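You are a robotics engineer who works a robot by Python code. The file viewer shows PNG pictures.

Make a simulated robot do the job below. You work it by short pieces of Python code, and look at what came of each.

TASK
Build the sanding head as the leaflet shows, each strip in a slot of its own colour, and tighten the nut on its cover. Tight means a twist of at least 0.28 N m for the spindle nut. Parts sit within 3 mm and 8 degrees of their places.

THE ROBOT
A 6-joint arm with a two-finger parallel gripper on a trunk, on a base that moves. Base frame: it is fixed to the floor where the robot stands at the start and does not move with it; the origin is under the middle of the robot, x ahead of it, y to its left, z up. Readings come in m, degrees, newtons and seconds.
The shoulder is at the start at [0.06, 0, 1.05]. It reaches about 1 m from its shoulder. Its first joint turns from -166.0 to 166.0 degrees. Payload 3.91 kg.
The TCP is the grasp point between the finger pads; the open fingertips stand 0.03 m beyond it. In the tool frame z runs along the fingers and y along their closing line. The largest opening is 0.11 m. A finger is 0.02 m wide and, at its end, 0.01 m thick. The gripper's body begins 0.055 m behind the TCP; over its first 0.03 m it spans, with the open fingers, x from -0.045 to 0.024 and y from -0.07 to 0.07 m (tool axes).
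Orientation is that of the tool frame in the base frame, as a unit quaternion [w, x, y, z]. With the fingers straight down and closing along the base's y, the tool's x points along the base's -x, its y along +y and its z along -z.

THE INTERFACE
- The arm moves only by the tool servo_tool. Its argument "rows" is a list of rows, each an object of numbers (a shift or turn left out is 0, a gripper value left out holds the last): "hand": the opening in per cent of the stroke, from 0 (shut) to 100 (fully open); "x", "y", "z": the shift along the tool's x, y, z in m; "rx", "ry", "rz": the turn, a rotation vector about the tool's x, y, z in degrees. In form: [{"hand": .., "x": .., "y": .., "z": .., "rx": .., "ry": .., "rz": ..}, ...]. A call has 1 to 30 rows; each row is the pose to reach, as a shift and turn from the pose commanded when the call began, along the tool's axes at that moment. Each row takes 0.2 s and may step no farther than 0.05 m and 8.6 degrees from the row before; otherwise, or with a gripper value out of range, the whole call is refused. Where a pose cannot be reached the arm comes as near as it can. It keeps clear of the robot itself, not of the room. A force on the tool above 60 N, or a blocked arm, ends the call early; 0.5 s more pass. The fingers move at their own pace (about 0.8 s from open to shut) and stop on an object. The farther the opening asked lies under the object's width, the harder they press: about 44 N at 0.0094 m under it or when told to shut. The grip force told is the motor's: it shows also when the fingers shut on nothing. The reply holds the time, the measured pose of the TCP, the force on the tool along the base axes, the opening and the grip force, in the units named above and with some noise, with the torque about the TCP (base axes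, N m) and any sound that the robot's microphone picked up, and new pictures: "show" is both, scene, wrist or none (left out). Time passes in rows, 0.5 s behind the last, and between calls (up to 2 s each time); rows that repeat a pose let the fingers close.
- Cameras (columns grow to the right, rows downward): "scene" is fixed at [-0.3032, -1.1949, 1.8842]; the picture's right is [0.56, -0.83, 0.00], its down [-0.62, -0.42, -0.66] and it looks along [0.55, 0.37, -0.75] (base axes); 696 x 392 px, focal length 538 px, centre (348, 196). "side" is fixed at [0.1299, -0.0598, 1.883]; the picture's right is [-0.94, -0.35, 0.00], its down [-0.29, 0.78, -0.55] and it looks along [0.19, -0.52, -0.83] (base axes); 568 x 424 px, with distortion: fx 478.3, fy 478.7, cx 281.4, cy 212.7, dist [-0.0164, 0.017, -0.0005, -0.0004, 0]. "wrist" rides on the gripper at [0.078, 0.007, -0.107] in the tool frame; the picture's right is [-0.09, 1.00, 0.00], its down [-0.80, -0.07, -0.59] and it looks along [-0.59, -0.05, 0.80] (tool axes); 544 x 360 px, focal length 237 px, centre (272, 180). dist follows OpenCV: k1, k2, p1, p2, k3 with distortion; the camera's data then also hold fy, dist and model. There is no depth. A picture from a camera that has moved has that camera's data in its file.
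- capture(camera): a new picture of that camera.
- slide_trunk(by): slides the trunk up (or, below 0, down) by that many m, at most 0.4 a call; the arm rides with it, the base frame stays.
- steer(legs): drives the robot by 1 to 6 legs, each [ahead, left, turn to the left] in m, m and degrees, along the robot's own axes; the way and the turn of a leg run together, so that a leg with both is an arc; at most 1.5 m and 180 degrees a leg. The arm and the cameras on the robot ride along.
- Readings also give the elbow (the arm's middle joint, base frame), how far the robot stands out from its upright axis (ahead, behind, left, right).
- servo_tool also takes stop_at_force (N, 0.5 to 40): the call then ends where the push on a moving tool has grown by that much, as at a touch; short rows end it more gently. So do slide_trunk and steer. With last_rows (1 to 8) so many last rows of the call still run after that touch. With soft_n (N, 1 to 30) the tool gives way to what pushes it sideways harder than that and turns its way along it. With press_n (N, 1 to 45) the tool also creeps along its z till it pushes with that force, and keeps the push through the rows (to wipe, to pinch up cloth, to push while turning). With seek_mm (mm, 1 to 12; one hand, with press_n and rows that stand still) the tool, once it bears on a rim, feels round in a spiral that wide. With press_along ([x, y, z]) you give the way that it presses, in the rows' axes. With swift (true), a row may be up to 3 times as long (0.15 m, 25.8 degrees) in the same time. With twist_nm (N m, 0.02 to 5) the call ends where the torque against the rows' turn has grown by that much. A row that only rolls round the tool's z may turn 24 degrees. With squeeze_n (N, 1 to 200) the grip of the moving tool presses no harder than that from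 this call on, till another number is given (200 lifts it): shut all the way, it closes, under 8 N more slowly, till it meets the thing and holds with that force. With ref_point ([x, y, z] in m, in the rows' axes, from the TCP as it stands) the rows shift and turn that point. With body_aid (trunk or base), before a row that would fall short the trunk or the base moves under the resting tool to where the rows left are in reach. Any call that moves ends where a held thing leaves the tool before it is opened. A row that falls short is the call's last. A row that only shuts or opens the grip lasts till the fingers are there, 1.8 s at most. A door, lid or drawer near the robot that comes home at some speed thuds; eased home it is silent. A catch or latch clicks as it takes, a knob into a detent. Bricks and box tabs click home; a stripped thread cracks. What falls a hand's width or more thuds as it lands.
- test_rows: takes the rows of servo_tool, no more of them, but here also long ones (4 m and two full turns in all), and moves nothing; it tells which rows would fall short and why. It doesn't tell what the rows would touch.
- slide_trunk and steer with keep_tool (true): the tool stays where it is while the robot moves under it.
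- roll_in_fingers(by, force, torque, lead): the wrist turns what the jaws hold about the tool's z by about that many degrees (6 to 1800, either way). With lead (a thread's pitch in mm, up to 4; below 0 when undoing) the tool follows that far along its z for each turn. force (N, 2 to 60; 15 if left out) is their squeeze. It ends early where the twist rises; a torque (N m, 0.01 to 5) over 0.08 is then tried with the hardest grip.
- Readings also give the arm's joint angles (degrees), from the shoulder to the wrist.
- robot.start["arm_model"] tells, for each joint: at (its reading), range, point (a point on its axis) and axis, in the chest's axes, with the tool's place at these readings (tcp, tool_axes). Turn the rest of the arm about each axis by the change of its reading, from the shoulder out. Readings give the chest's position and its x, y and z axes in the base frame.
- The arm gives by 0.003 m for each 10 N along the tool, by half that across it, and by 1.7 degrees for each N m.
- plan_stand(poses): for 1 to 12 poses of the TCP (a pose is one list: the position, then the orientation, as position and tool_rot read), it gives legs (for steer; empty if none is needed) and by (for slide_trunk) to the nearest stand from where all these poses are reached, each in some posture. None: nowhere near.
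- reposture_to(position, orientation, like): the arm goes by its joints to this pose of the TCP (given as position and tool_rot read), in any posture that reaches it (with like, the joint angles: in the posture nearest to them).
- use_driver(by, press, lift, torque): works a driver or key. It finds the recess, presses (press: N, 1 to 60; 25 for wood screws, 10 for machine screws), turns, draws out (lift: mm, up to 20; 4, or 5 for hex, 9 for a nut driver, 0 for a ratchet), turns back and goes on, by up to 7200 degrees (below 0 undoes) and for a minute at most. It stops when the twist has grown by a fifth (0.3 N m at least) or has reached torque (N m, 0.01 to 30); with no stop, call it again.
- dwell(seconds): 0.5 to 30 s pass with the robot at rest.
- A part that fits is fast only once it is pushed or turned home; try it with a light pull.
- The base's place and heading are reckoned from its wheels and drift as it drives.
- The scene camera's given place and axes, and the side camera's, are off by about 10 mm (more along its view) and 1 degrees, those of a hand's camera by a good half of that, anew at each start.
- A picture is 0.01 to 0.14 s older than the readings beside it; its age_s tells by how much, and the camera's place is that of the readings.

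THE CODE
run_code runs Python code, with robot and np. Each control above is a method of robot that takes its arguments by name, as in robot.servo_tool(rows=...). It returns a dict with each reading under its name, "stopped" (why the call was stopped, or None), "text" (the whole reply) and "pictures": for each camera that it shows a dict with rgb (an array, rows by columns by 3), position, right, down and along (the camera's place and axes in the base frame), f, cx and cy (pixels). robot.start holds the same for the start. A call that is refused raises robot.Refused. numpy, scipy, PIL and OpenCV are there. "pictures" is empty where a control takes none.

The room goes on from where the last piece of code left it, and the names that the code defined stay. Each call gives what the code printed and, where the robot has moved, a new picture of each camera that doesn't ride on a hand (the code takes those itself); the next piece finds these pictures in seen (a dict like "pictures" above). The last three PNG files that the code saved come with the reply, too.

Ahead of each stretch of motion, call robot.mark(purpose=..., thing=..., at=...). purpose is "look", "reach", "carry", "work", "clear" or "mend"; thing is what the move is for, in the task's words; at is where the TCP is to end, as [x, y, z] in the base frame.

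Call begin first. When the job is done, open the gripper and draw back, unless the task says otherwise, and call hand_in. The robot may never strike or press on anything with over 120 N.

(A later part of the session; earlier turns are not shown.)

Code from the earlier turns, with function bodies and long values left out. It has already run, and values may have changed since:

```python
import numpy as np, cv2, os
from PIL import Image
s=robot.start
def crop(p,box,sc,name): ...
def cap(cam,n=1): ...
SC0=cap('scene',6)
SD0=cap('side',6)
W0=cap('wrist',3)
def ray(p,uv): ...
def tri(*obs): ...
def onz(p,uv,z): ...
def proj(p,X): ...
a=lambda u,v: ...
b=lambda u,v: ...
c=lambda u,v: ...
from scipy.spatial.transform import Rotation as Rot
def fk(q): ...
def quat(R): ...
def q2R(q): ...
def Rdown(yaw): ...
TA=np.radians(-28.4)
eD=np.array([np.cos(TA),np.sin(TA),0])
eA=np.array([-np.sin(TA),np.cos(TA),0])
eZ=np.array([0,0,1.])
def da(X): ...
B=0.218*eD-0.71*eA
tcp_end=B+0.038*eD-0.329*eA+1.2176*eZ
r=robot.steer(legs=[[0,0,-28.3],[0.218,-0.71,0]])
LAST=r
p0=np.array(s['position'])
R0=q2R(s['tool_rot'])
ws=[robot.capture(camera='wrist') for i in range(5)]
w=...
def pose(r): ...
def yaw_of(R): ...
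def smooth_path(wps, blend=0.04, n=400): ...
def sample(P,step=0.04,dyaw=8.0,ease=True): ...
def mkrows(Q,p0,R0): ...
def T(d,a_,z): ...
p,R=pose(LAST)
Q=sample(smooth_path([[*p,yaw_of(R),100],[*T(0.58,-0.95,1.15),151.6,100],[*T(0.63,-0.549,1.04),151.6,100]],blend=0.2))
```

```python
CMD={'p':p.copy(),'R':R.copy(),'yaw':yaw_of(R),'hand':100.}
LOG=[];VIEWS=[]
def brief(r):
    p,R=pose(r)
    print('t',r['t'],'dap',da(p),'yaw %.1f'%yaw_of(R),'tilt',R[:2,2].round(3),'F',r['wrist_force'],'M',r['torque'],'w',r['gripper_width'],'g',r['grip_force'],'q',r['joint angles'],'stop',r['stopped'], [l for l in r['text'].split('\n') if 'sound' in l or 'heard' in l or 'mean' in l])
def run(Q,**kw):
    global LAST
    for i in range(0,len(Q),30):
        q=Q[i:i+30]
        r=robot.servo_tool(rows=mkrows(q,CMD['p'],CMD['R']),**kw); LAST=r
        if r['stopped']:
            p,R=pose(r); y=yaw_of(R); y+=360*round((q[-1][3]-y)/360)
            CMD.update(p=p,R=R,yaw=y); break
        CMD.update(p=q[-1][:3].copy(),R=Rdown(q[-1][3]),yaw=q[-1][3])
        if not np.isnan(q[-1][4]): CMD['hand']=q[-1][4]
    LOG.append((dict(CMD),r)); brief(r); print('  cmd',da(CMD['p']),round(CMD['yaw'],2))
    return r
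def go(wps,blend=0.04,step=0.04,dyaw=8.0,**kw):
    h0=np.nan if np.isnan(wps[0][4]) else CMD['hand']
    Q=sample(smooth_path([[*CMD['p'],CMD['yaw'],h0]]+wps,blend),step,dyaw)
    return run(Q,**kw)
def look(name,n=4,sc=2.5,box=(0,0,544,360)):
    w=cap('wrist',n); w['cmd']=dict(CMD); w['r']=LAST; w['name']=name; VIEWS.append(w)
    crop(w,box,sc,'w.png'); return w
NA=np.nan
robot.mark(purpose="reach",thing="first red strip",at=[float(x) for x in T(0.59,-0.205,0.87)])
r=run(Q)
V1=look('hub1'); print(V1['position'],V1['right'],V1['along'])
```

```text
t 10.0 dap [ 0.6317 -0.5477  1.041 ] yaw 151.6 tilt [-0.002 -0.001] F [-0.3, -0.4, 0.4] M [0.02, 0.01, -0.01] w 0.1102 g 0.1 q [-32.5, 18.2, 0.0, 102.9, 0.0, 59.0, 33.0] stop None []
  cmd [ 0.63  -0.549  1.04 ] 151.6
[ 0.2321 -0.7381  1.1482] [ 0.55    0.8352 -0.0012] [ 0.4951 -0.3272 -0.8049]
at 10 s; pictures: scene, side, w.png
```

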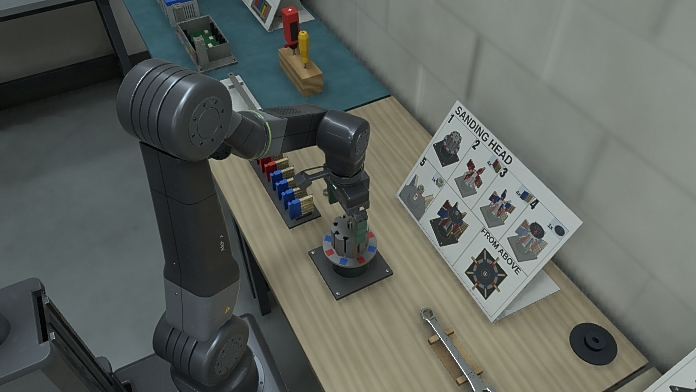

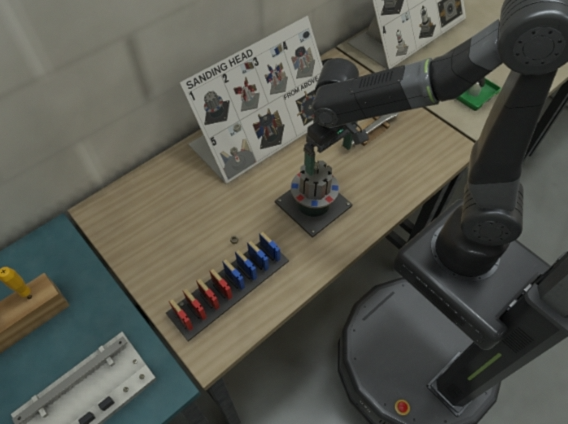

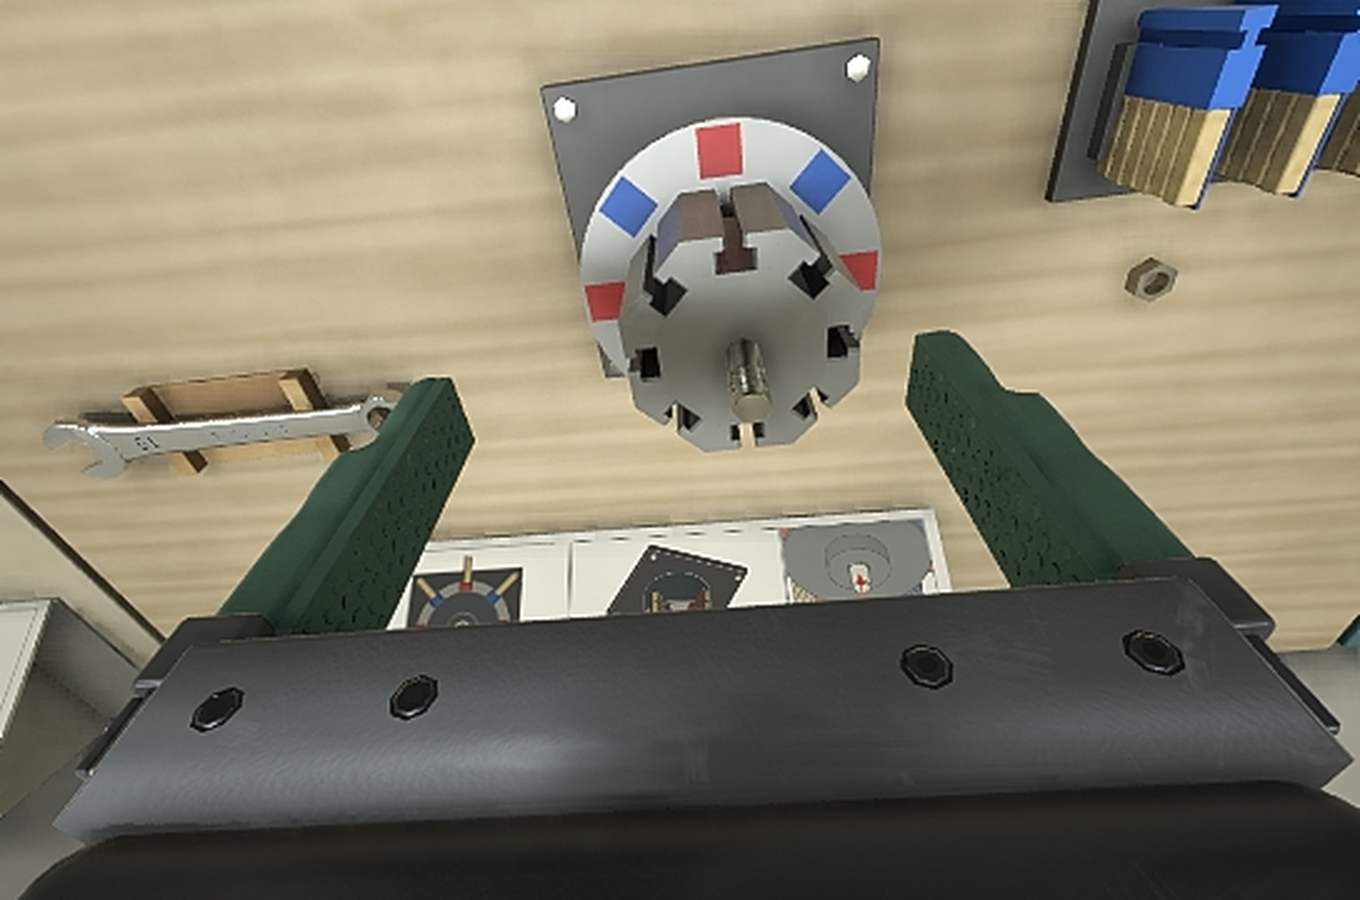

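```python
from PIL import ImageDraw
def zoom(p,box,sc,name,pts=None,grid=10,gamma=1.0,lines=None):
    rgb=p['rgb'] if isinstance(p,dict) else p
    if gamma!=1: rgb=(255*(rgb/255.)**gamma).astype(np.uint8)
    im=Image.fromarray(rgb).crop(box); im=im.resize((int(im.width*sc),int(im.height*sc)),Image.BICUBIC)
    d=ImageDraw.Draw(im)
    if grid:
        for u in range(-(-box[0]//grid)*grid,box[2],grid):
            x=(u-box[0])*sc; d.line([(x,0),(x,8)],fill=(255,255,0)); d.text((x+2,8),str(u),fill=(255,255,0))
        for v in range(-(-box[1]//grid)*grid,box[3],grid):
            y=(v-box[1])*sc; d.line([(0,y),(8,y)],fill=(255,255,0)); d.text((10,y-4),str(v),fill=(255,255,0))
    if pts is not None:
        for u,v in pts:
            x,y=(u-box[0])*sc,(v-box[1])*sc; d.ellipse([x-2,y-2,x+2,y+2],fill=(255,0,255))
    if lines is not None:
        for L in lines:
            d.line([((u-box[0])*sc,(v-box[1])*sc) for u,v in L],fill=(0,255,0))
    im.save(name)
zoom(V1,(222,40,362,190),8,'a.png',gamma=0.8)
zoom(V1,(80,140,200,265),8,'b.png',gamma=0.6)
zoom(V1,(355,120,490,245),8,'c.png',gamma=0.6)
```

```text
at 10 s; pictures: a.png, b.png, c.png
```

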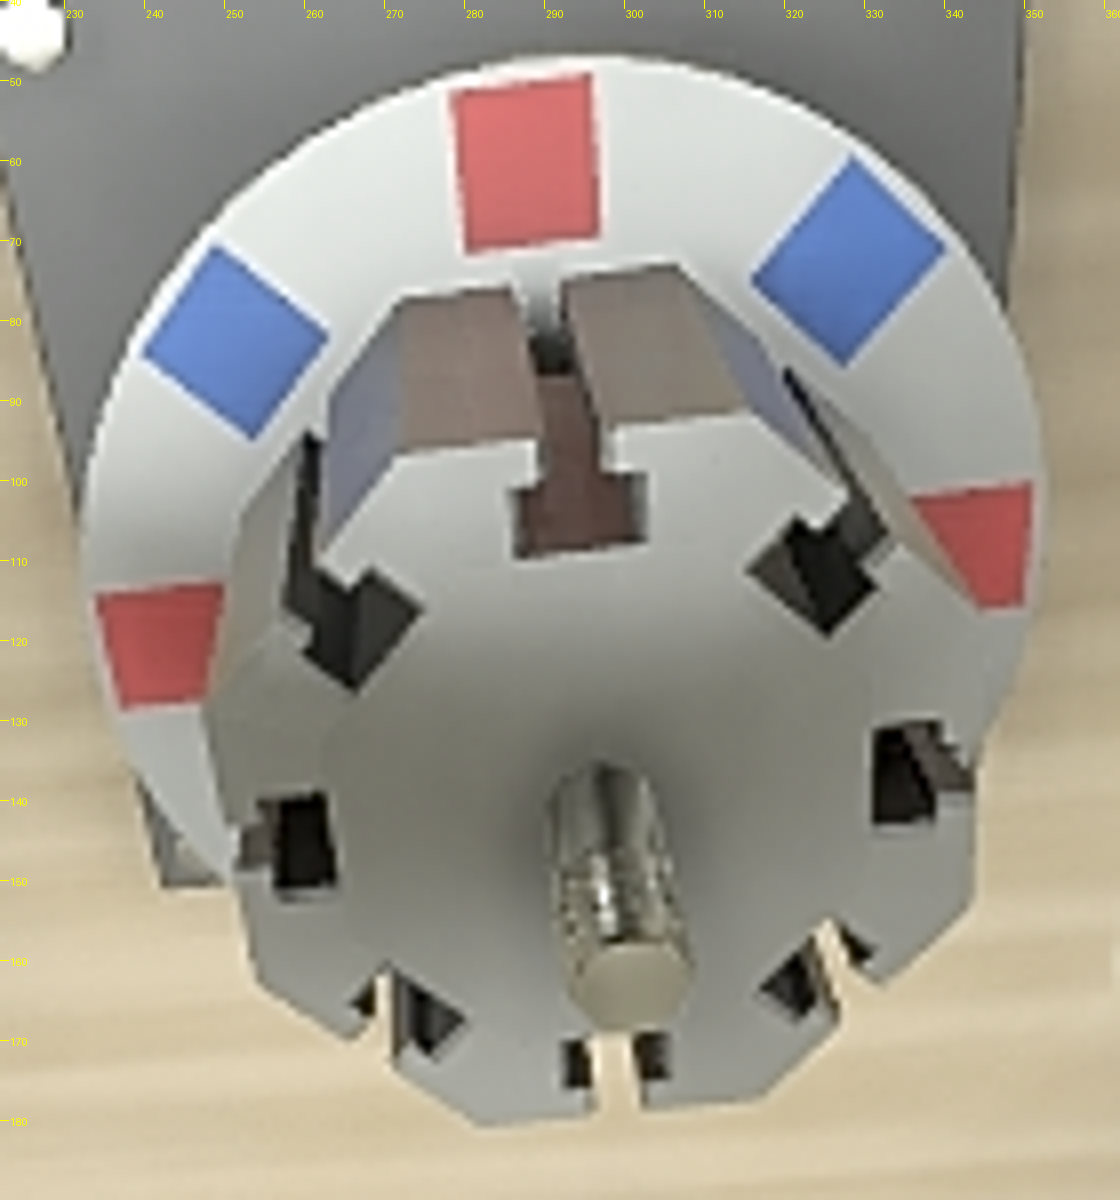

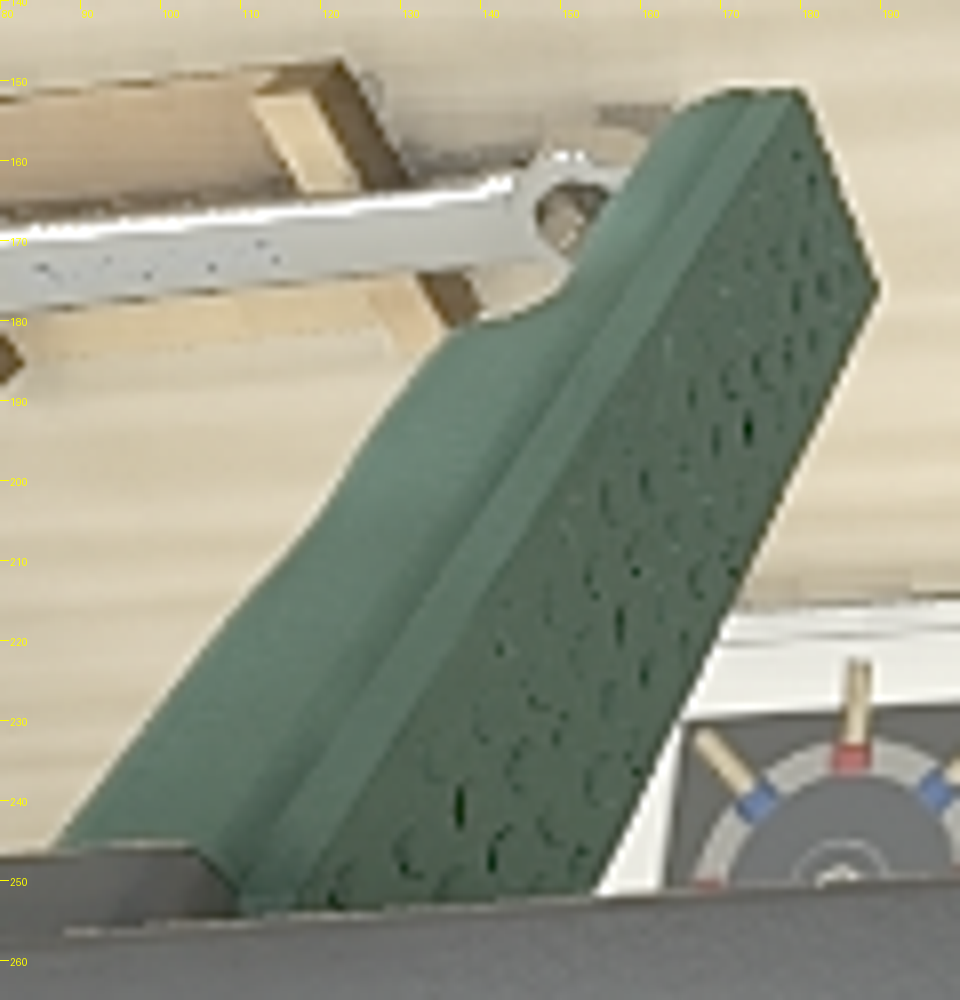

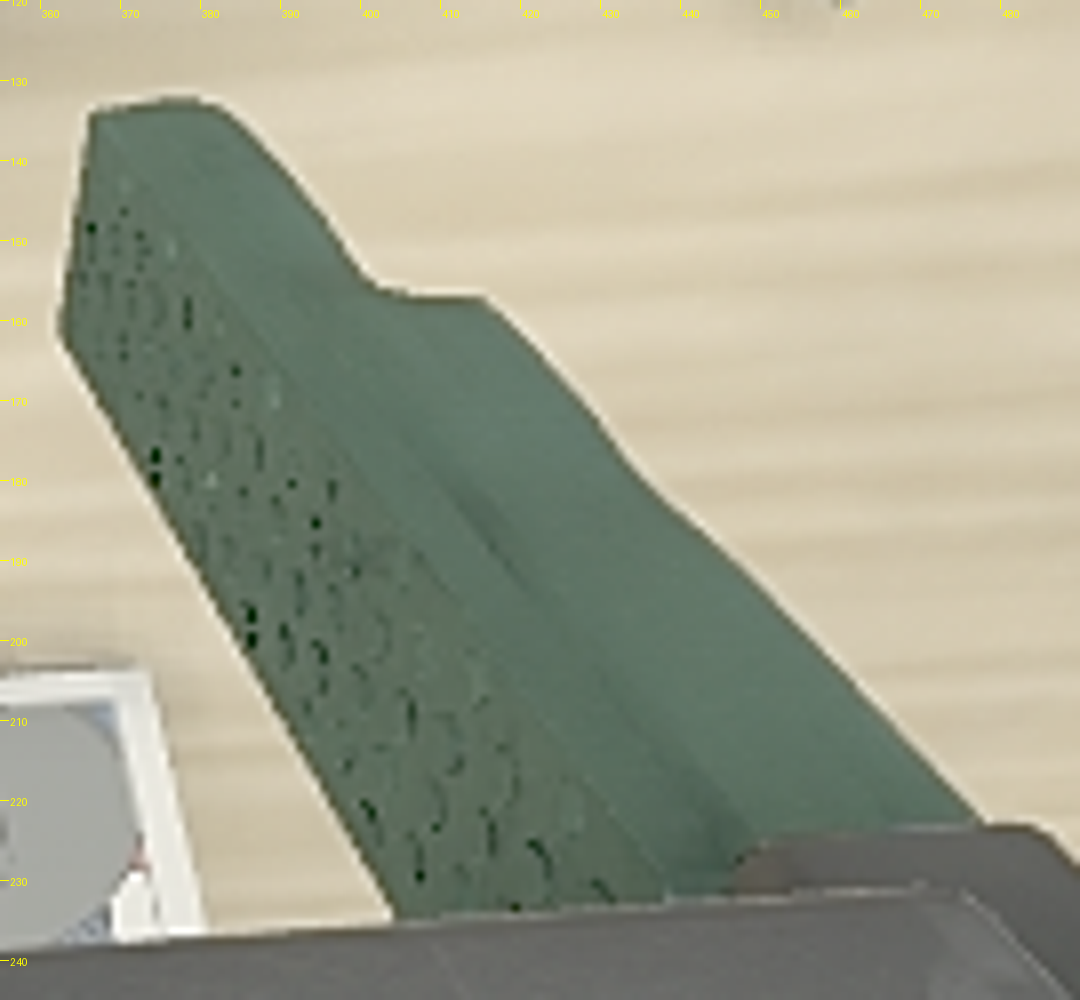

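```python
from scipy.optimize import least_squares
w=s['pictures']['wrist']
Rm0=q2R(s['tool_rot']).T@np.stack([w['right'],w['down'],w['along']],1)
U,_,Vt=np.linalg.svd(Rm0);Rm0=U@Vt
# estimate nominal mount from several readings
for V in VIEWS:
    p,R=pose(V['r']); print(R.T@(V['position']-p), Rot.from_matrix(R.T@np.stack([V['right'],V['down'],V['along']],1)@Rm0.T).as_rotvec(degrees=True))
tm0=np.array([0.078,0.007,-0.107])
def toolpose(V):
    Rc=np.stack([V['right'],V['down'],V['along']],1);U,_,Vt=np.linalg.svd(Rc);Rc=U@Vt
    R=Rc@Rm0.T; return V['position']-R@tm0,R
print(da(toolpose(V1)[0]),yaw_of(toolpose(V1)[1]))
F=236.6
def pcam(Xt,tm,Rm):
    Xc=(np.atleast_2d(Xt)-tm)@Rm; return np.stack([272+F*Xc[:,0]/Xc[:,2],180+F*Xc[:,1]/Xc[:,2]],-1)
fb=lambda u,v:(80+u/8,140+v/8); fc=lambda u,v:(355+u/8,120+v/8); fa=lambda u,v:(222+u/8,40+v/8)
FING=[((1,-1),fb(801,92)),((-1,-1),fb(880,290)),((1,1),fc(91,112)),((-1,1),fc(59,338))]
for (sx,sy),uv in FING: print(uv,pcam([sx*0.01,sy*0.0551,0.03],tm0,Rm0))
H1=[('pin',180,1,515,560),('pin',180,-1,648,542),('pout',180,1,508,489),('pout',180,-1,646,472),('nin',180,1,538,484),('nin',180,-1,613,474),('mouth',180,1,535,438),('mouth',180,-1,611,427),
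('oct',180,1,397,457),('oct',180,-1,752,411),('pin',135,1,746,570),('pin',135,-1,829,637),('pin',225,-1,426,608),('pin',225,1,355,694),('pin',90,1,873,728),('pin',90,-1,871,827),
('pin',270,-1,327,791),('pin',270,1,337,886),('pin',45,-1,758,988),('pin',315,1,466,1020),('pin',0,-1,562,1040),('pin',0,1,667,1031),('oct',0,-1,477,1126),('oct',0,1,762,1098),('oct',45,1,972,905),('oct',315,-1,257,978),
('mo',180,1,449,91),('mo',180,-1,592,72),('mi',180,1,467,256),('mi',180,-1,601,236),('mo',135,1,852,155),('mo',135,-1,947,247),('mi',135,1,750,279),('mi',135,-1,844,368),
('mo',225,-1,214,245),('mo',225,1,141,354),('mi',225,-1,330,335),('mi',225,1,253,441),('mo',90,1,1032,481),('mo',90,-1,1024,605),('mo',270,-1,95,595),('mo',270,1,121,711),('octb',180,1,401,298),('octb',180,-1,677,263),('sp',0,0,632,987)]
H1=[(k,a_,sg,fa(u,v)) for k,a_,sg,u,v in H1]+[('plate',180,1,(541/2.5,88/2.5)),('plate',180,-1,(879/2.5,40/2.5))]
P0=dict(hd=(0.6436,.02),ha=(-0.549,.02),hz=(0.945,.008),hy=(0,5),rin=(.031,.01),rout=(.038,.01),R=(.042,.01),tp=(.006,.01),tn=(.003,.01),H=(.06,.01),mi=(.045,.01),mo=(.06,.01),mt=(.008,.01),sp=(.035,.02),pl=(.075,.01),plz=(.135,.02),
 tx=(0,.004),ty=(0,.004),tz=(0,.005),rx=(0,.5),ry=(0,.5),rz=(0,.5),fw=(.01,.0005),fz=(.03,.001))
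def hubpt(P,k,a_,sg):
    r,t,z={'pin':(P['rin'],P['tp'],0),'pout':(P['rout'],P['tp'],0),'nin':(P['rout'],P['tn'],0),'mouth':(P['R'],P['tn'],0),'oct':(P['R'],P['R']*np.tan(np.pi/8),0),'octb':(P['R'],P['R']*np.tan(np.pi/8),-P['H']),
     'mo':(P['mo'],P['mt'],-P['H']),'mi':(P['mi'],P['mt'],-P['H']),'sp':(0,0,P['sp']),'plate':(P['pl'],P['pl'],-P['plz'])}[k]
    an=np.radians(a_+P['hy']);t=t*sg
    return T(P['hd']+r*np.cos(an)-t*np.sin(an),P['ha']+r*np.sin(an)+t*np.cos(an),P['hz']+z)
def mount(P): return tm0+np.array([P['tx'],P['ty'],P['tz']]),Rot.from_rotvec([P['rx'],P['ry'],P['rz']],degrees=True).as_matrix()@Rm0
def solve(P0,resf):
    ks=list(P0);m=np.array([P0[k][0] for k in ks],float);sg=np.array([P0[k][1] for k in ks],float)
    f=lambda x:np.r_[resf(dict(zip(ks,m+x*sg))),x]
    o=least_squares(f,np.zeros(len(ks)),loss='soft_l1',f_scale=2); C=np.linalg.inv(o.jac.T@o.jac)
    P=dict(zip(ks,m+o.x*sg));S=dict(zip(ks,np.sqrt(np.diag(C))*sg)); return P,S,o.fun[:-len(ks)]
def linedist(A,B,uv):
    d=(B-A)/np.linalg.norm(B-A); e=np.array(uv)-A; return d[0]*e[1]-d[1]*e[0]
def res_f(P):
    tm,Rm=mount(P);o=[]
    for (sx,sy),uv in FING: o+=list((pcam([sx*P['fw'],sy*0.0551,P['fz']],tm,Rm)[0]-uv)/0.4)
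    for (sx,sy),uv in [((-1,-1),fb(597,893)),((-1,1),fc(397,918))]:
        A,B_=pcam([[sx*P['fw'],sy*0.0551,0.03],[sx*P['fw'],sy*0.0551,-0.03]],tm,Rm); o.append(linedist(A,B_,uv)/0.5)
    return o
def res1(P):
    tm,Rm=mount(P);o=res_f(P);p,R=toolpose(V1)
    for k,a_,sg,uv in H1: o+=list((pcam((hubpt(P,k,a_,sg)-p)@R,tm,Rm)[0]-uv)/0.3)
    return o
P,S,e=solve(P0,res1)
for k in P: print(k,'%.4f +- %.4f'%(P[k],S[k]))
print(e.round(1))
```

```text
[ 0.0766  0.0086 -0.1071] [ 0.0244 -0.0595  0.0569]
[ 0.6332 -0.5462  1.0412] 151.59290534956276
(180.125, 151.5) [[185.3892 145.4624]]
(190.0, 176.25) [[194.0563 170.8675]]
(366.375, 134.0) [[357.5945 131.7515]]
(362.375, 162.25) [[353.8209 159.0457]]
hd 0.6571 +- 0.0036
ha -0.5271 +- 0.0005
hz 0.9484 +- 0.0067
hy 1.3734 +- 0.1588
rin 0.0297 +- 0.0011
rout 0.0367 +- 0.0013
R 0.0413 +- 0.0015
tp 0.0062 +- 0.0002
tn 0.0037 +- 0.0002
H 0.0625 +- 0.0023
mi 0.0454 +- 0.0016
mo 0.0631 +- 0.0023
mt 0.0084 +- 0.0003
sp 0.0361 +- 0.0014
pl 0.0783 +- 0.0028
plz 0.1370 +- 0.0051
tx -0.0036 +- 0.0004
ty -0.0006 +- 0.0003
tz 0.0115 +- 0.0011
rx -0.1130 +- 0.0681
ry -0.0314 +- 0.1881
rz 0.7087 +- 0.1530
fw 0.0095 +- 0.0001
fz 0.0297 +- 0.0010
[ 0.5 -1.  -0.2  1.   0.2  0.5 -0.3 -0.4 -0.2 -0.   2.1 -1.9 -2.  -0.6  2.5 -0.7 -2.6 -0.1  0.5  0.1  0.6  0.4  0.2 -0.4  0.3  0.2  1.  -1.2 -0.8 -0.4  0.6
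 -0.2  1.9  1.9 -1.2  0.2 -2.   1.6 -0.   0.2 -0.3  2.  -1.1 -0.2  1.4  1.5 -1.8  0.4  2.7 -0.8  0.1 -0.4 -0.2 -1.1  1.8 -0.5 -1.1 -0.3 -0.7  0.1 -0.5  1.2
  0.4  0.8  0.1  0.4 -0.6 -1.   0.2 -0.2  0.2  0.4  0.4  0.6 -0.5  0.6 -0.2 -0.5  0.4 -1.3 -0.5  0.1  0.3  0.   0.4  0.2  0.6  0.5  0.2 -0.5 -0.1  0.5 -0.3
 -0.6 -0.8  0.1 -1.2 -0.4 -0.1  0.   0.3  1.1 -0.  -1.1]
at 10 s; pictures: none, as the robot has not moved
```

```python
robot.mark(purpose="reach",thing="first red strip",at=[float(x) for x in T(0.608,-0.184,0.875)])
r=go([[*T(0.622,-0.40,1.015),153,70]])
V2=look('mid'); crop(V2,(0,0,544,360),2.5,'a.png')
r=go([[*T(0.608,-0.184,0.935),153,24]])
V3=look('r4hover')
```

```text
t 12.2 dap [ 0.6219 -0.398   1.0135] yaw 152.8 tilt [-0.001  0.006] F [0.0, -0.3, 0.2] M [0.01, 0.01, -0.01] w 0.0771 g 0.1 q [-49.1, 28.8, 0.0, 92.9, 0.4, 58.2, 48.1] stop None []
  cmd [ 0.622 -0.4    1.015] 153.0
t 14.0 dap [ 0.6077 -0.184   0.9326] yaw 152.8 tilt [-0.006 -0.007] F [0.8, 0.5, 0.9] M [0.0, -0.01, 0.01] w 0.0259 g 0.0 q [-63.5, 51.8, 0.0, 66.6, -0.1, 61.9, 62.9] stop None []
  cmd [ 0.608 -0.184  0.935] 153.0
at 14 s; pictures: scene, side, a.png, w.png
```

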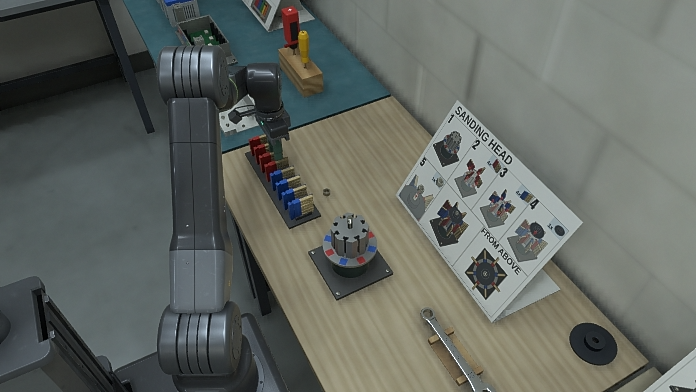

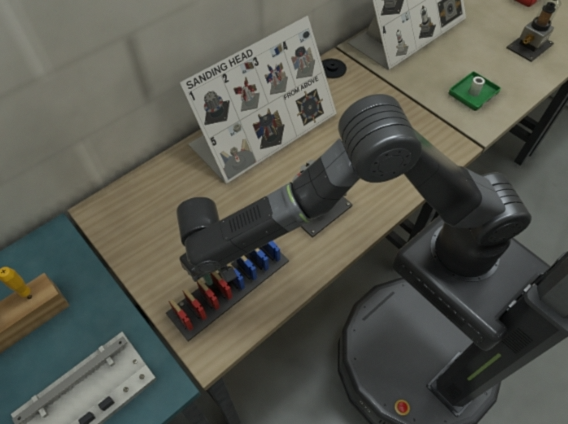

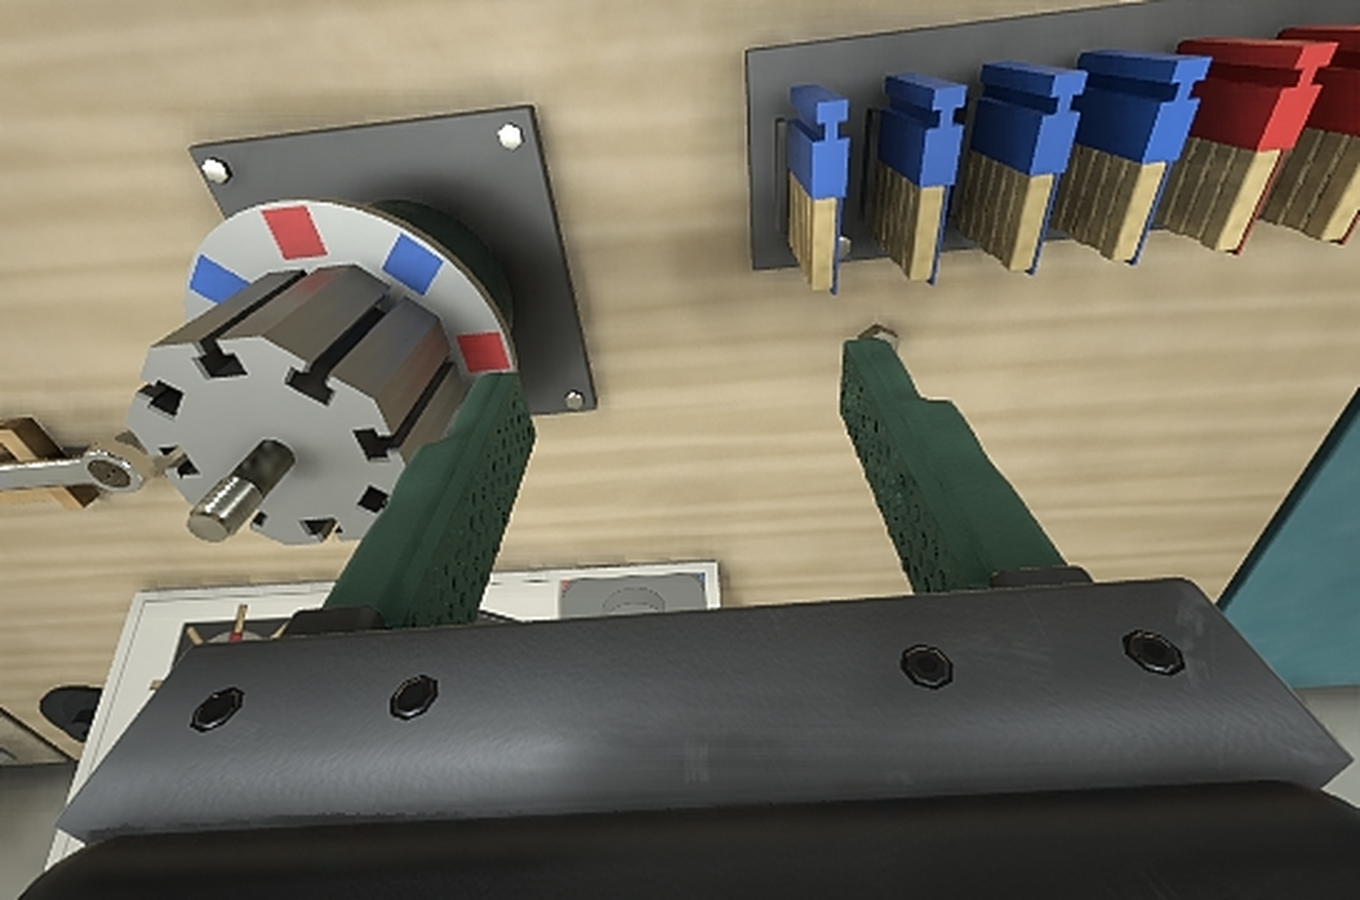

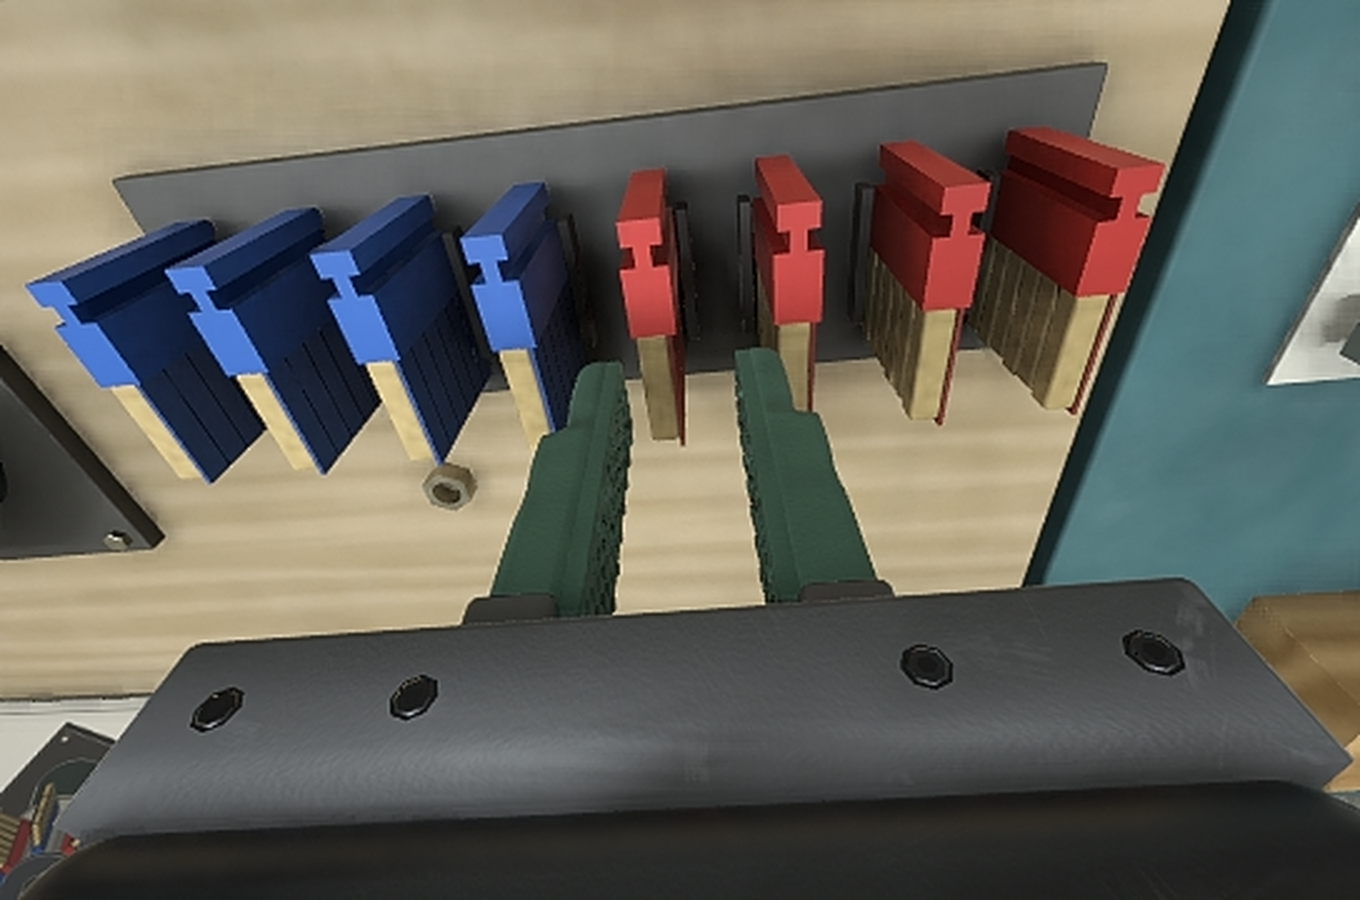

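```python
for V in VIEWS:
    p,R=pose(V['r']); p2,R2=toolpose(V); print(da(p),da(p2),da(V['cmd']['p']),R[:2,2],R2[:2,2],yaw_of(R),yaw_of(R2))
zoom(V2,(45,35,245,225),6,'a.png',gamma=0.8)
zoom(V3,(175,55,340,200),8,'b.png',gamma=0.8)
zoom(V2,(290,5,500,145),6,'c.png',gamma=0.8)
```

```text
[ 0.6317 -0.5477  1.041 ] [ 0.6332 -0.5462  1.0412] [ 0.63  -0.549  1.04 ] [-0.0024 -0.0014] [-0.0017 -0.0023] 151.64961513523284 151.59290534956276
[ 0.6219 -0.398   1.0135] [ 0.6247 -0.3981  1.0135] [ 0.622 -0.4    1.015] [-0.0005  0.0063] [-0.0043  0.0012] 152.81739431957374 152.66327179394116
[ 0.6077 -0.184   0.9326] [ 0.6081 -0.1836  0.933 ] [ 0.608 -0.184  0.935] [-0.0058 -0.0068] [-0.0061 -0.0074] 152.81637775367938 152.68737452151876
at 14 s; pictures: a.png, b.png, c.png
```

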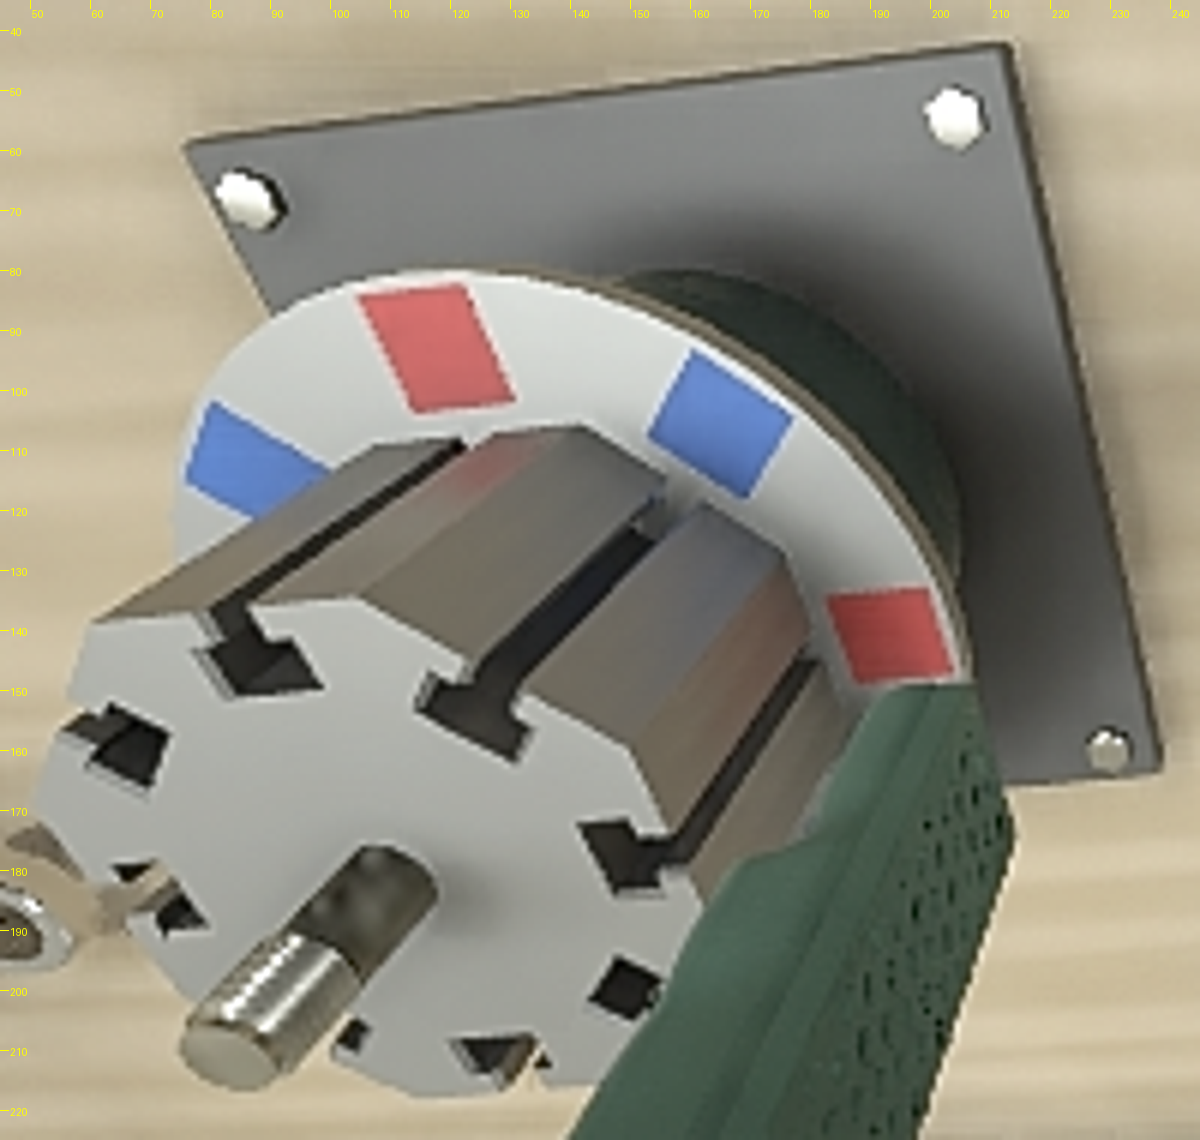

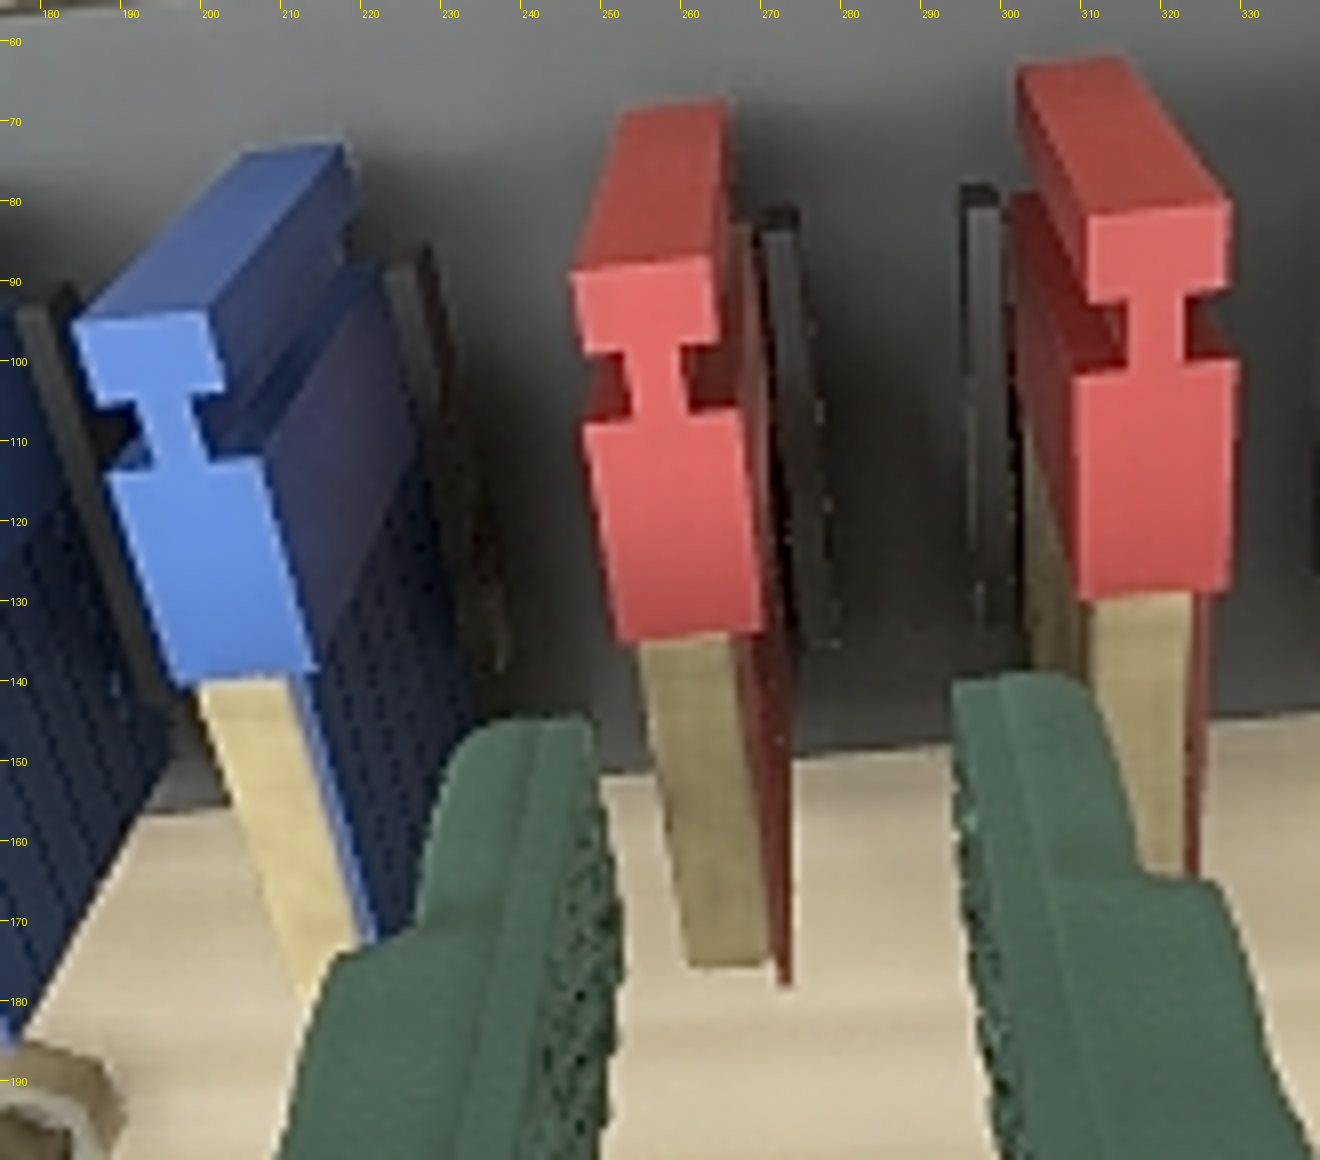

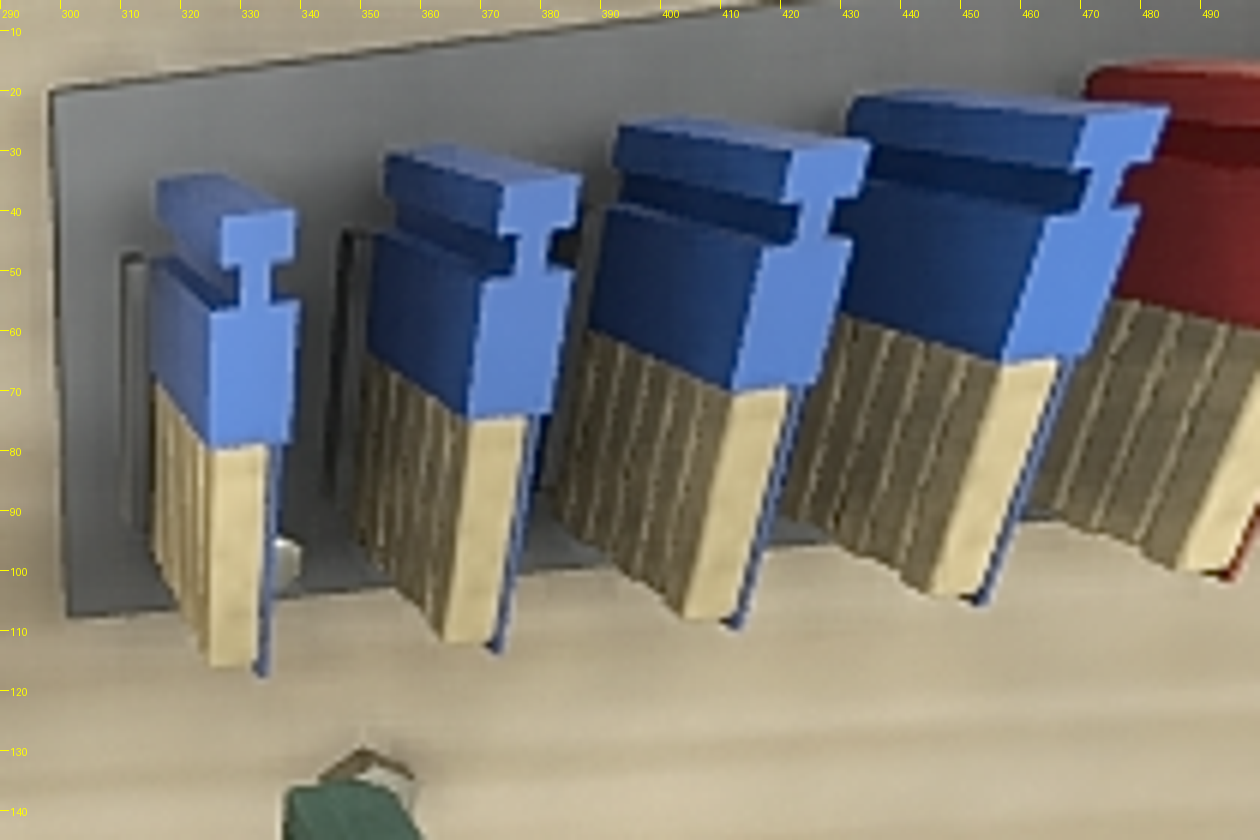

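```python
f2=lambda u,v:(45+u/6,35+v/6)
H2=[('mo',180,1,356,296),('mo',180,-1,465,284),('mi',180,1,415,414),('mi',180,-1,517,401),('mo',135,1,695,348),('mo',135,-1,794,418),('mi',135,1,647,435),('mi',135,-1,746,500),
('mo',90,1,927,587),('mo',90,-1,955,675),('mi',90,1,825,595),('mi',90,-1,859,685),('mo',225,-1,212,401),('mo',225,1,184,481),('oct',180,1,92,622),('oct',180,-1,360,595),('oct',135,-1,629,745),
('pin',180,-1,326,689),('pin',180,1,231,698),('pin',135,1,413,710),('pin',135,-1,516,763),('pin',90,1,576,822),('pin',90,-1,614,896),('pin',45,1,624,954),('pin',45,-1,586,996),('pin',0,-1,449,1039),('pin',225,-1,173,736),('sp',0,0,228,1061),
('plate',180,1,186,145),('plate',180,-1,1003,45),('plate',0,1,1157,771)]
H2=[(k,a_,sg,f2(u,v)) for k,a_,sg,u,v in H2]
def SL(i,keys,vals,f): return [(i,k[:2],1 if k[2]=='+' else -1,f(*uv)) for k,uv in zip(keys.split(),vals)]
g3=lambda u,v:(175+u/8,55+v/8); g2=lambda u,v:(290+u/6,5+v/6); g25=lambda u,v:(u/2.5,v/2.5)
K10='f0- f0+ f1- f1+ b0- b0+ b1- b1+ fb- fb+'; K7='f0- f0+ b0- b0+ b1- b1+ fb- fb+'
S3=SL(3,K10,[(72,320),(204,310),(97,404),(225,391),(105,472),(261,457),(177,685),(320,670),(246,152),(342,143)],g3)+SL(4,K10,[(571,271),(710,257),(582,354),(719,340),(581,425),(739,408),(617,644),(762,630),(626,107),(725,98)],g3)+SL(5,K10,[(1087,213),(1231,199),(1088,302),(1229,290),(1075,376),(1239,359),(1080,599),(1229,589),(1016,63),(1121,55)],g3)
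S3+=SL(0,'f0- b1- b1+',[(25,285),(102,387),(140,383)],g25)+SL(1,'f0- b1- b1+',[(164,269),(227,376),(270,371)],g25)+SL(2,'f0- b1- b1+',[(310,253),(356,363),(401,360)],g25)+SL(6,'f0- f0+ b1- b1+ fb-',[(945,186),(991,181),(924,310),(972,306),(881,145)],g25)+SL(7,'f0- f0+ b1- b1+ fb-',[(1119,168),(1166,163),(1078,296),(1128,291),(1008,130)],g25)
S2=SL(0,K7,[(221,213),(296,207),(211,312),(300,300),(208,448),(290,441),(157,179),(220,173)],g2)+SL(1,K7,[(503,182),(583,174),(482,278),(573,268),(468,419),(552,412),(387,153)],g2)+SL(2,K7,[(792,149),(870,139),(760,247),(852,237),(731,392),(815,383),(620,124)],g2)+SL(3,K7,[(1087,113),(1171,104),(1046,215),(1140,204),(1000,363),(1087,353),(855,95)],g2)
PA=dict(P0);PA.update(tz=(0,.008),sd=(.585,.02),sa=(-.34,.02),sz=(.87,.02),sy=(1,3),sp_=(.0384,.002),wf=(.005,.003),lf=(.006,.003),lb0=(.011,.004),lb1=(.028,.006),wb=(.006,.003),Hs=(.06,.01),f=(236.6,1.0))
for i in range(8): PA.update({f'd{i}':(0,.0003),f'a{i}':(0,.0003),f'y{i}':(0,.3)})
def addview(PA,j,sp=.0004,sr=.06):
    for c_ in 'xyz': PA[f'v{j}{c_}']=(0,sp);PA[f'v{j}r{c_}']=(0,sr)
for j in range(3): addview(PA,j)
def vpose(P,j):
    p,R=toolpose(VIEWS[j])
    if f'v{j}x' in P: return p+np.array([P[f'v{j}{c_}'] for c_ in 'xyz']),Rot.from_rotvec([P[f'v{j}r{c_}'] for c_ in 'xyz'],degrees=True).as_matrix()@R
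    return p,R
def striploc(P,k,sg):
    x,t,z={'f0':(0,P['wf'],0),'f1':(P['lf'],P['wf'],0),'b0':(P['lb0'],P['wb'],0),'b1':(P['lb1'],P['wb'],0),'fb':(0,P['wf'],-P['Hs'])}[k]; return x,t*sg,z
def stripw(P,i,x,t,z):
    an=np.radians(P['sy']);an2=an+np.radians(P[f'y{i}']); x0=P[f'd{i}'];t0=i*P['sp_']+P[f'a{i}']
    return T(P['sd']+x0*np.cos(an)-t0*np.sin(an)+x*np.cos(an2)-t*np.sin(an2),P['sa']+x0*np.sin(an)+t0*np.cos(an)+x*np.sin(an2)+t*np.cos(an2),P['sz']+z)
HOBS={0:H1,1:H2};SOBS={1:S2,2:S3}
FING2=[((1,-1),0.0259,g3(590,716)),((1,1),0.0259,g3(951,682)),((1,1),0.0771,g2(286,788))]
def res2(P):
    global F
    F=P['f'];tm,Rm=mount(P);o=res_f(P)
    for (sx,sy),w_,uv in FING2: o+=list((pcam([sx*P['fw'],sy*w_/2,P['fz']],tm,Rm)[0]-uv)/0.5)
    for j,H in HOBS.items():
        p,R=vpose(P,j); X=np.array([hubpt(P,k,a_,sg) for k,a_,sg,uv in H]); o+=list(((pcam((X-p)@R,tm,Rm)-[h[3] for h in H])/0.3).ravel())
    for j,H in SOBS.items():
        p,R=vpose(P,j); X=np.array([stripw(P,i,*striploc(P,k,sg)) for i,k,sg,uv in H]); o+=list(((pcam((X-p)@R,tm,Rm)-[h[3] for h in H])/0.3).ravel())
    return o
P,S,e=solve(PA,res2);F=P['f']
print('; '.join('%s %.4f+-%.4f'%(k,P[k],S[k]) for k in P)); print(np.sqrt(np.mean(e**2)),np.abs(e).max()); print(e[:16].round(1))
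```

```text
hd 0.6511+-0.0005; ha -0.5279+-0.0004; hz 0.9589+-0.0013; hy 1.5592+-0.1018; rin 0.0278+-0.0001; rout 0.0344+-0.0002; R 0.0388+-0.0002; tp 0.0059+-0.0001; tn 0.0035+-0.0001; H 0.0588+-0.0003; mi 0.0427+-0.0002; mo 0.0593+-0.0002; mt 0.0079+-0.0001; sp 0.0341+-0.0003; pl 0.0737+-0.0003; plz 0.1300+-0.0007; tx -0.0036+-0.0002; ty -0.0011+-0.0002; tz 0.0111+-0.0011; rx -0.1675+-0.0499; ry 0.1025+-0.0843; rz 0.5043+-0.0879; fw 0.0096+-0.0001; fz 0.0300+-0.0010; sd 0.5766+-0.0004; sa -0.3443+-0.0004; sz 0.8835+-0.0012; sy 1.5764+-0.1128; sp_ 0.0382+-0.0001; wf 0.0051+-0.0000; lf 0.0063+-0.0001; lb0 0.0116+-0.0001; lb1 0.0302+-0.0001; wb 0.0062+-0.0000; Hs 0.0559+-0.0003; f 237.6456+-0.6947; d0 -0.0000+-0.0002; a0 0.0001+-0.0002; y0 0.0172+-0.2255; d1 -0.0001+-0.0002; a1 0.0001+-0.0002; y1 0.1010+-0.2236; d2 -0.0000+-0.0001; a2 -0.0001+-0.0002; y2 -0.1879+-0.2278; d3 0.0000+-0.0001; a3 -0.0001+-0.0001; y3 0.1038+-0.1975; d4 0.0001+-0.0001; a4 -0.0001+-0.0001; y4 -0.2307+-0.2270; d5 0.0001+-0.0001; a5 -0.0000+-0.0001; y5 -0.0584+-0.2137; d6 -0.0000+-0.0002; a6 0.0001+-0.0002; y6 0.2168+-0.2327; d7 0.0000+-0.0002; a7 0.0001+-0.0002; y7 0.6831+-0.2928; v0x -0.0001+-0.0003; v0rx -0.0174+-0.0509; v0y -0.0001+-0.0004; v0ry 0.0264+-0.0541; v0z -0.0004+-0.0004; v0rz -0.0028+-0.0537; v1x -0.0003+-0.0003; v1rx 0.0115+-0.0534; v1y 0.0001+-0.0004; v1ry -0.0443+-0.0541; v1z -0.0001+-0.0003; v1rz 0.0184+-0.0478; v2x 0.0004+-0.0004; v2rx -0.0084+-0.0522; v2y 0.0000+-0.0004; v2ry 0.0352+-0.0567; v2z 0.0005+-0.0004; v2rz 0.0157+-0.0522
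0.9104988194984883 5.203521867523952
[ 0.4 -2.4 -0.4  0.5  0.5  0.3 -0.3  0.2 -0.6 -0.1  1.9 -0.2 -0.8  0.6 -0.2  0.7]
at 14 s; pictures: none, as the robot has not moved
```

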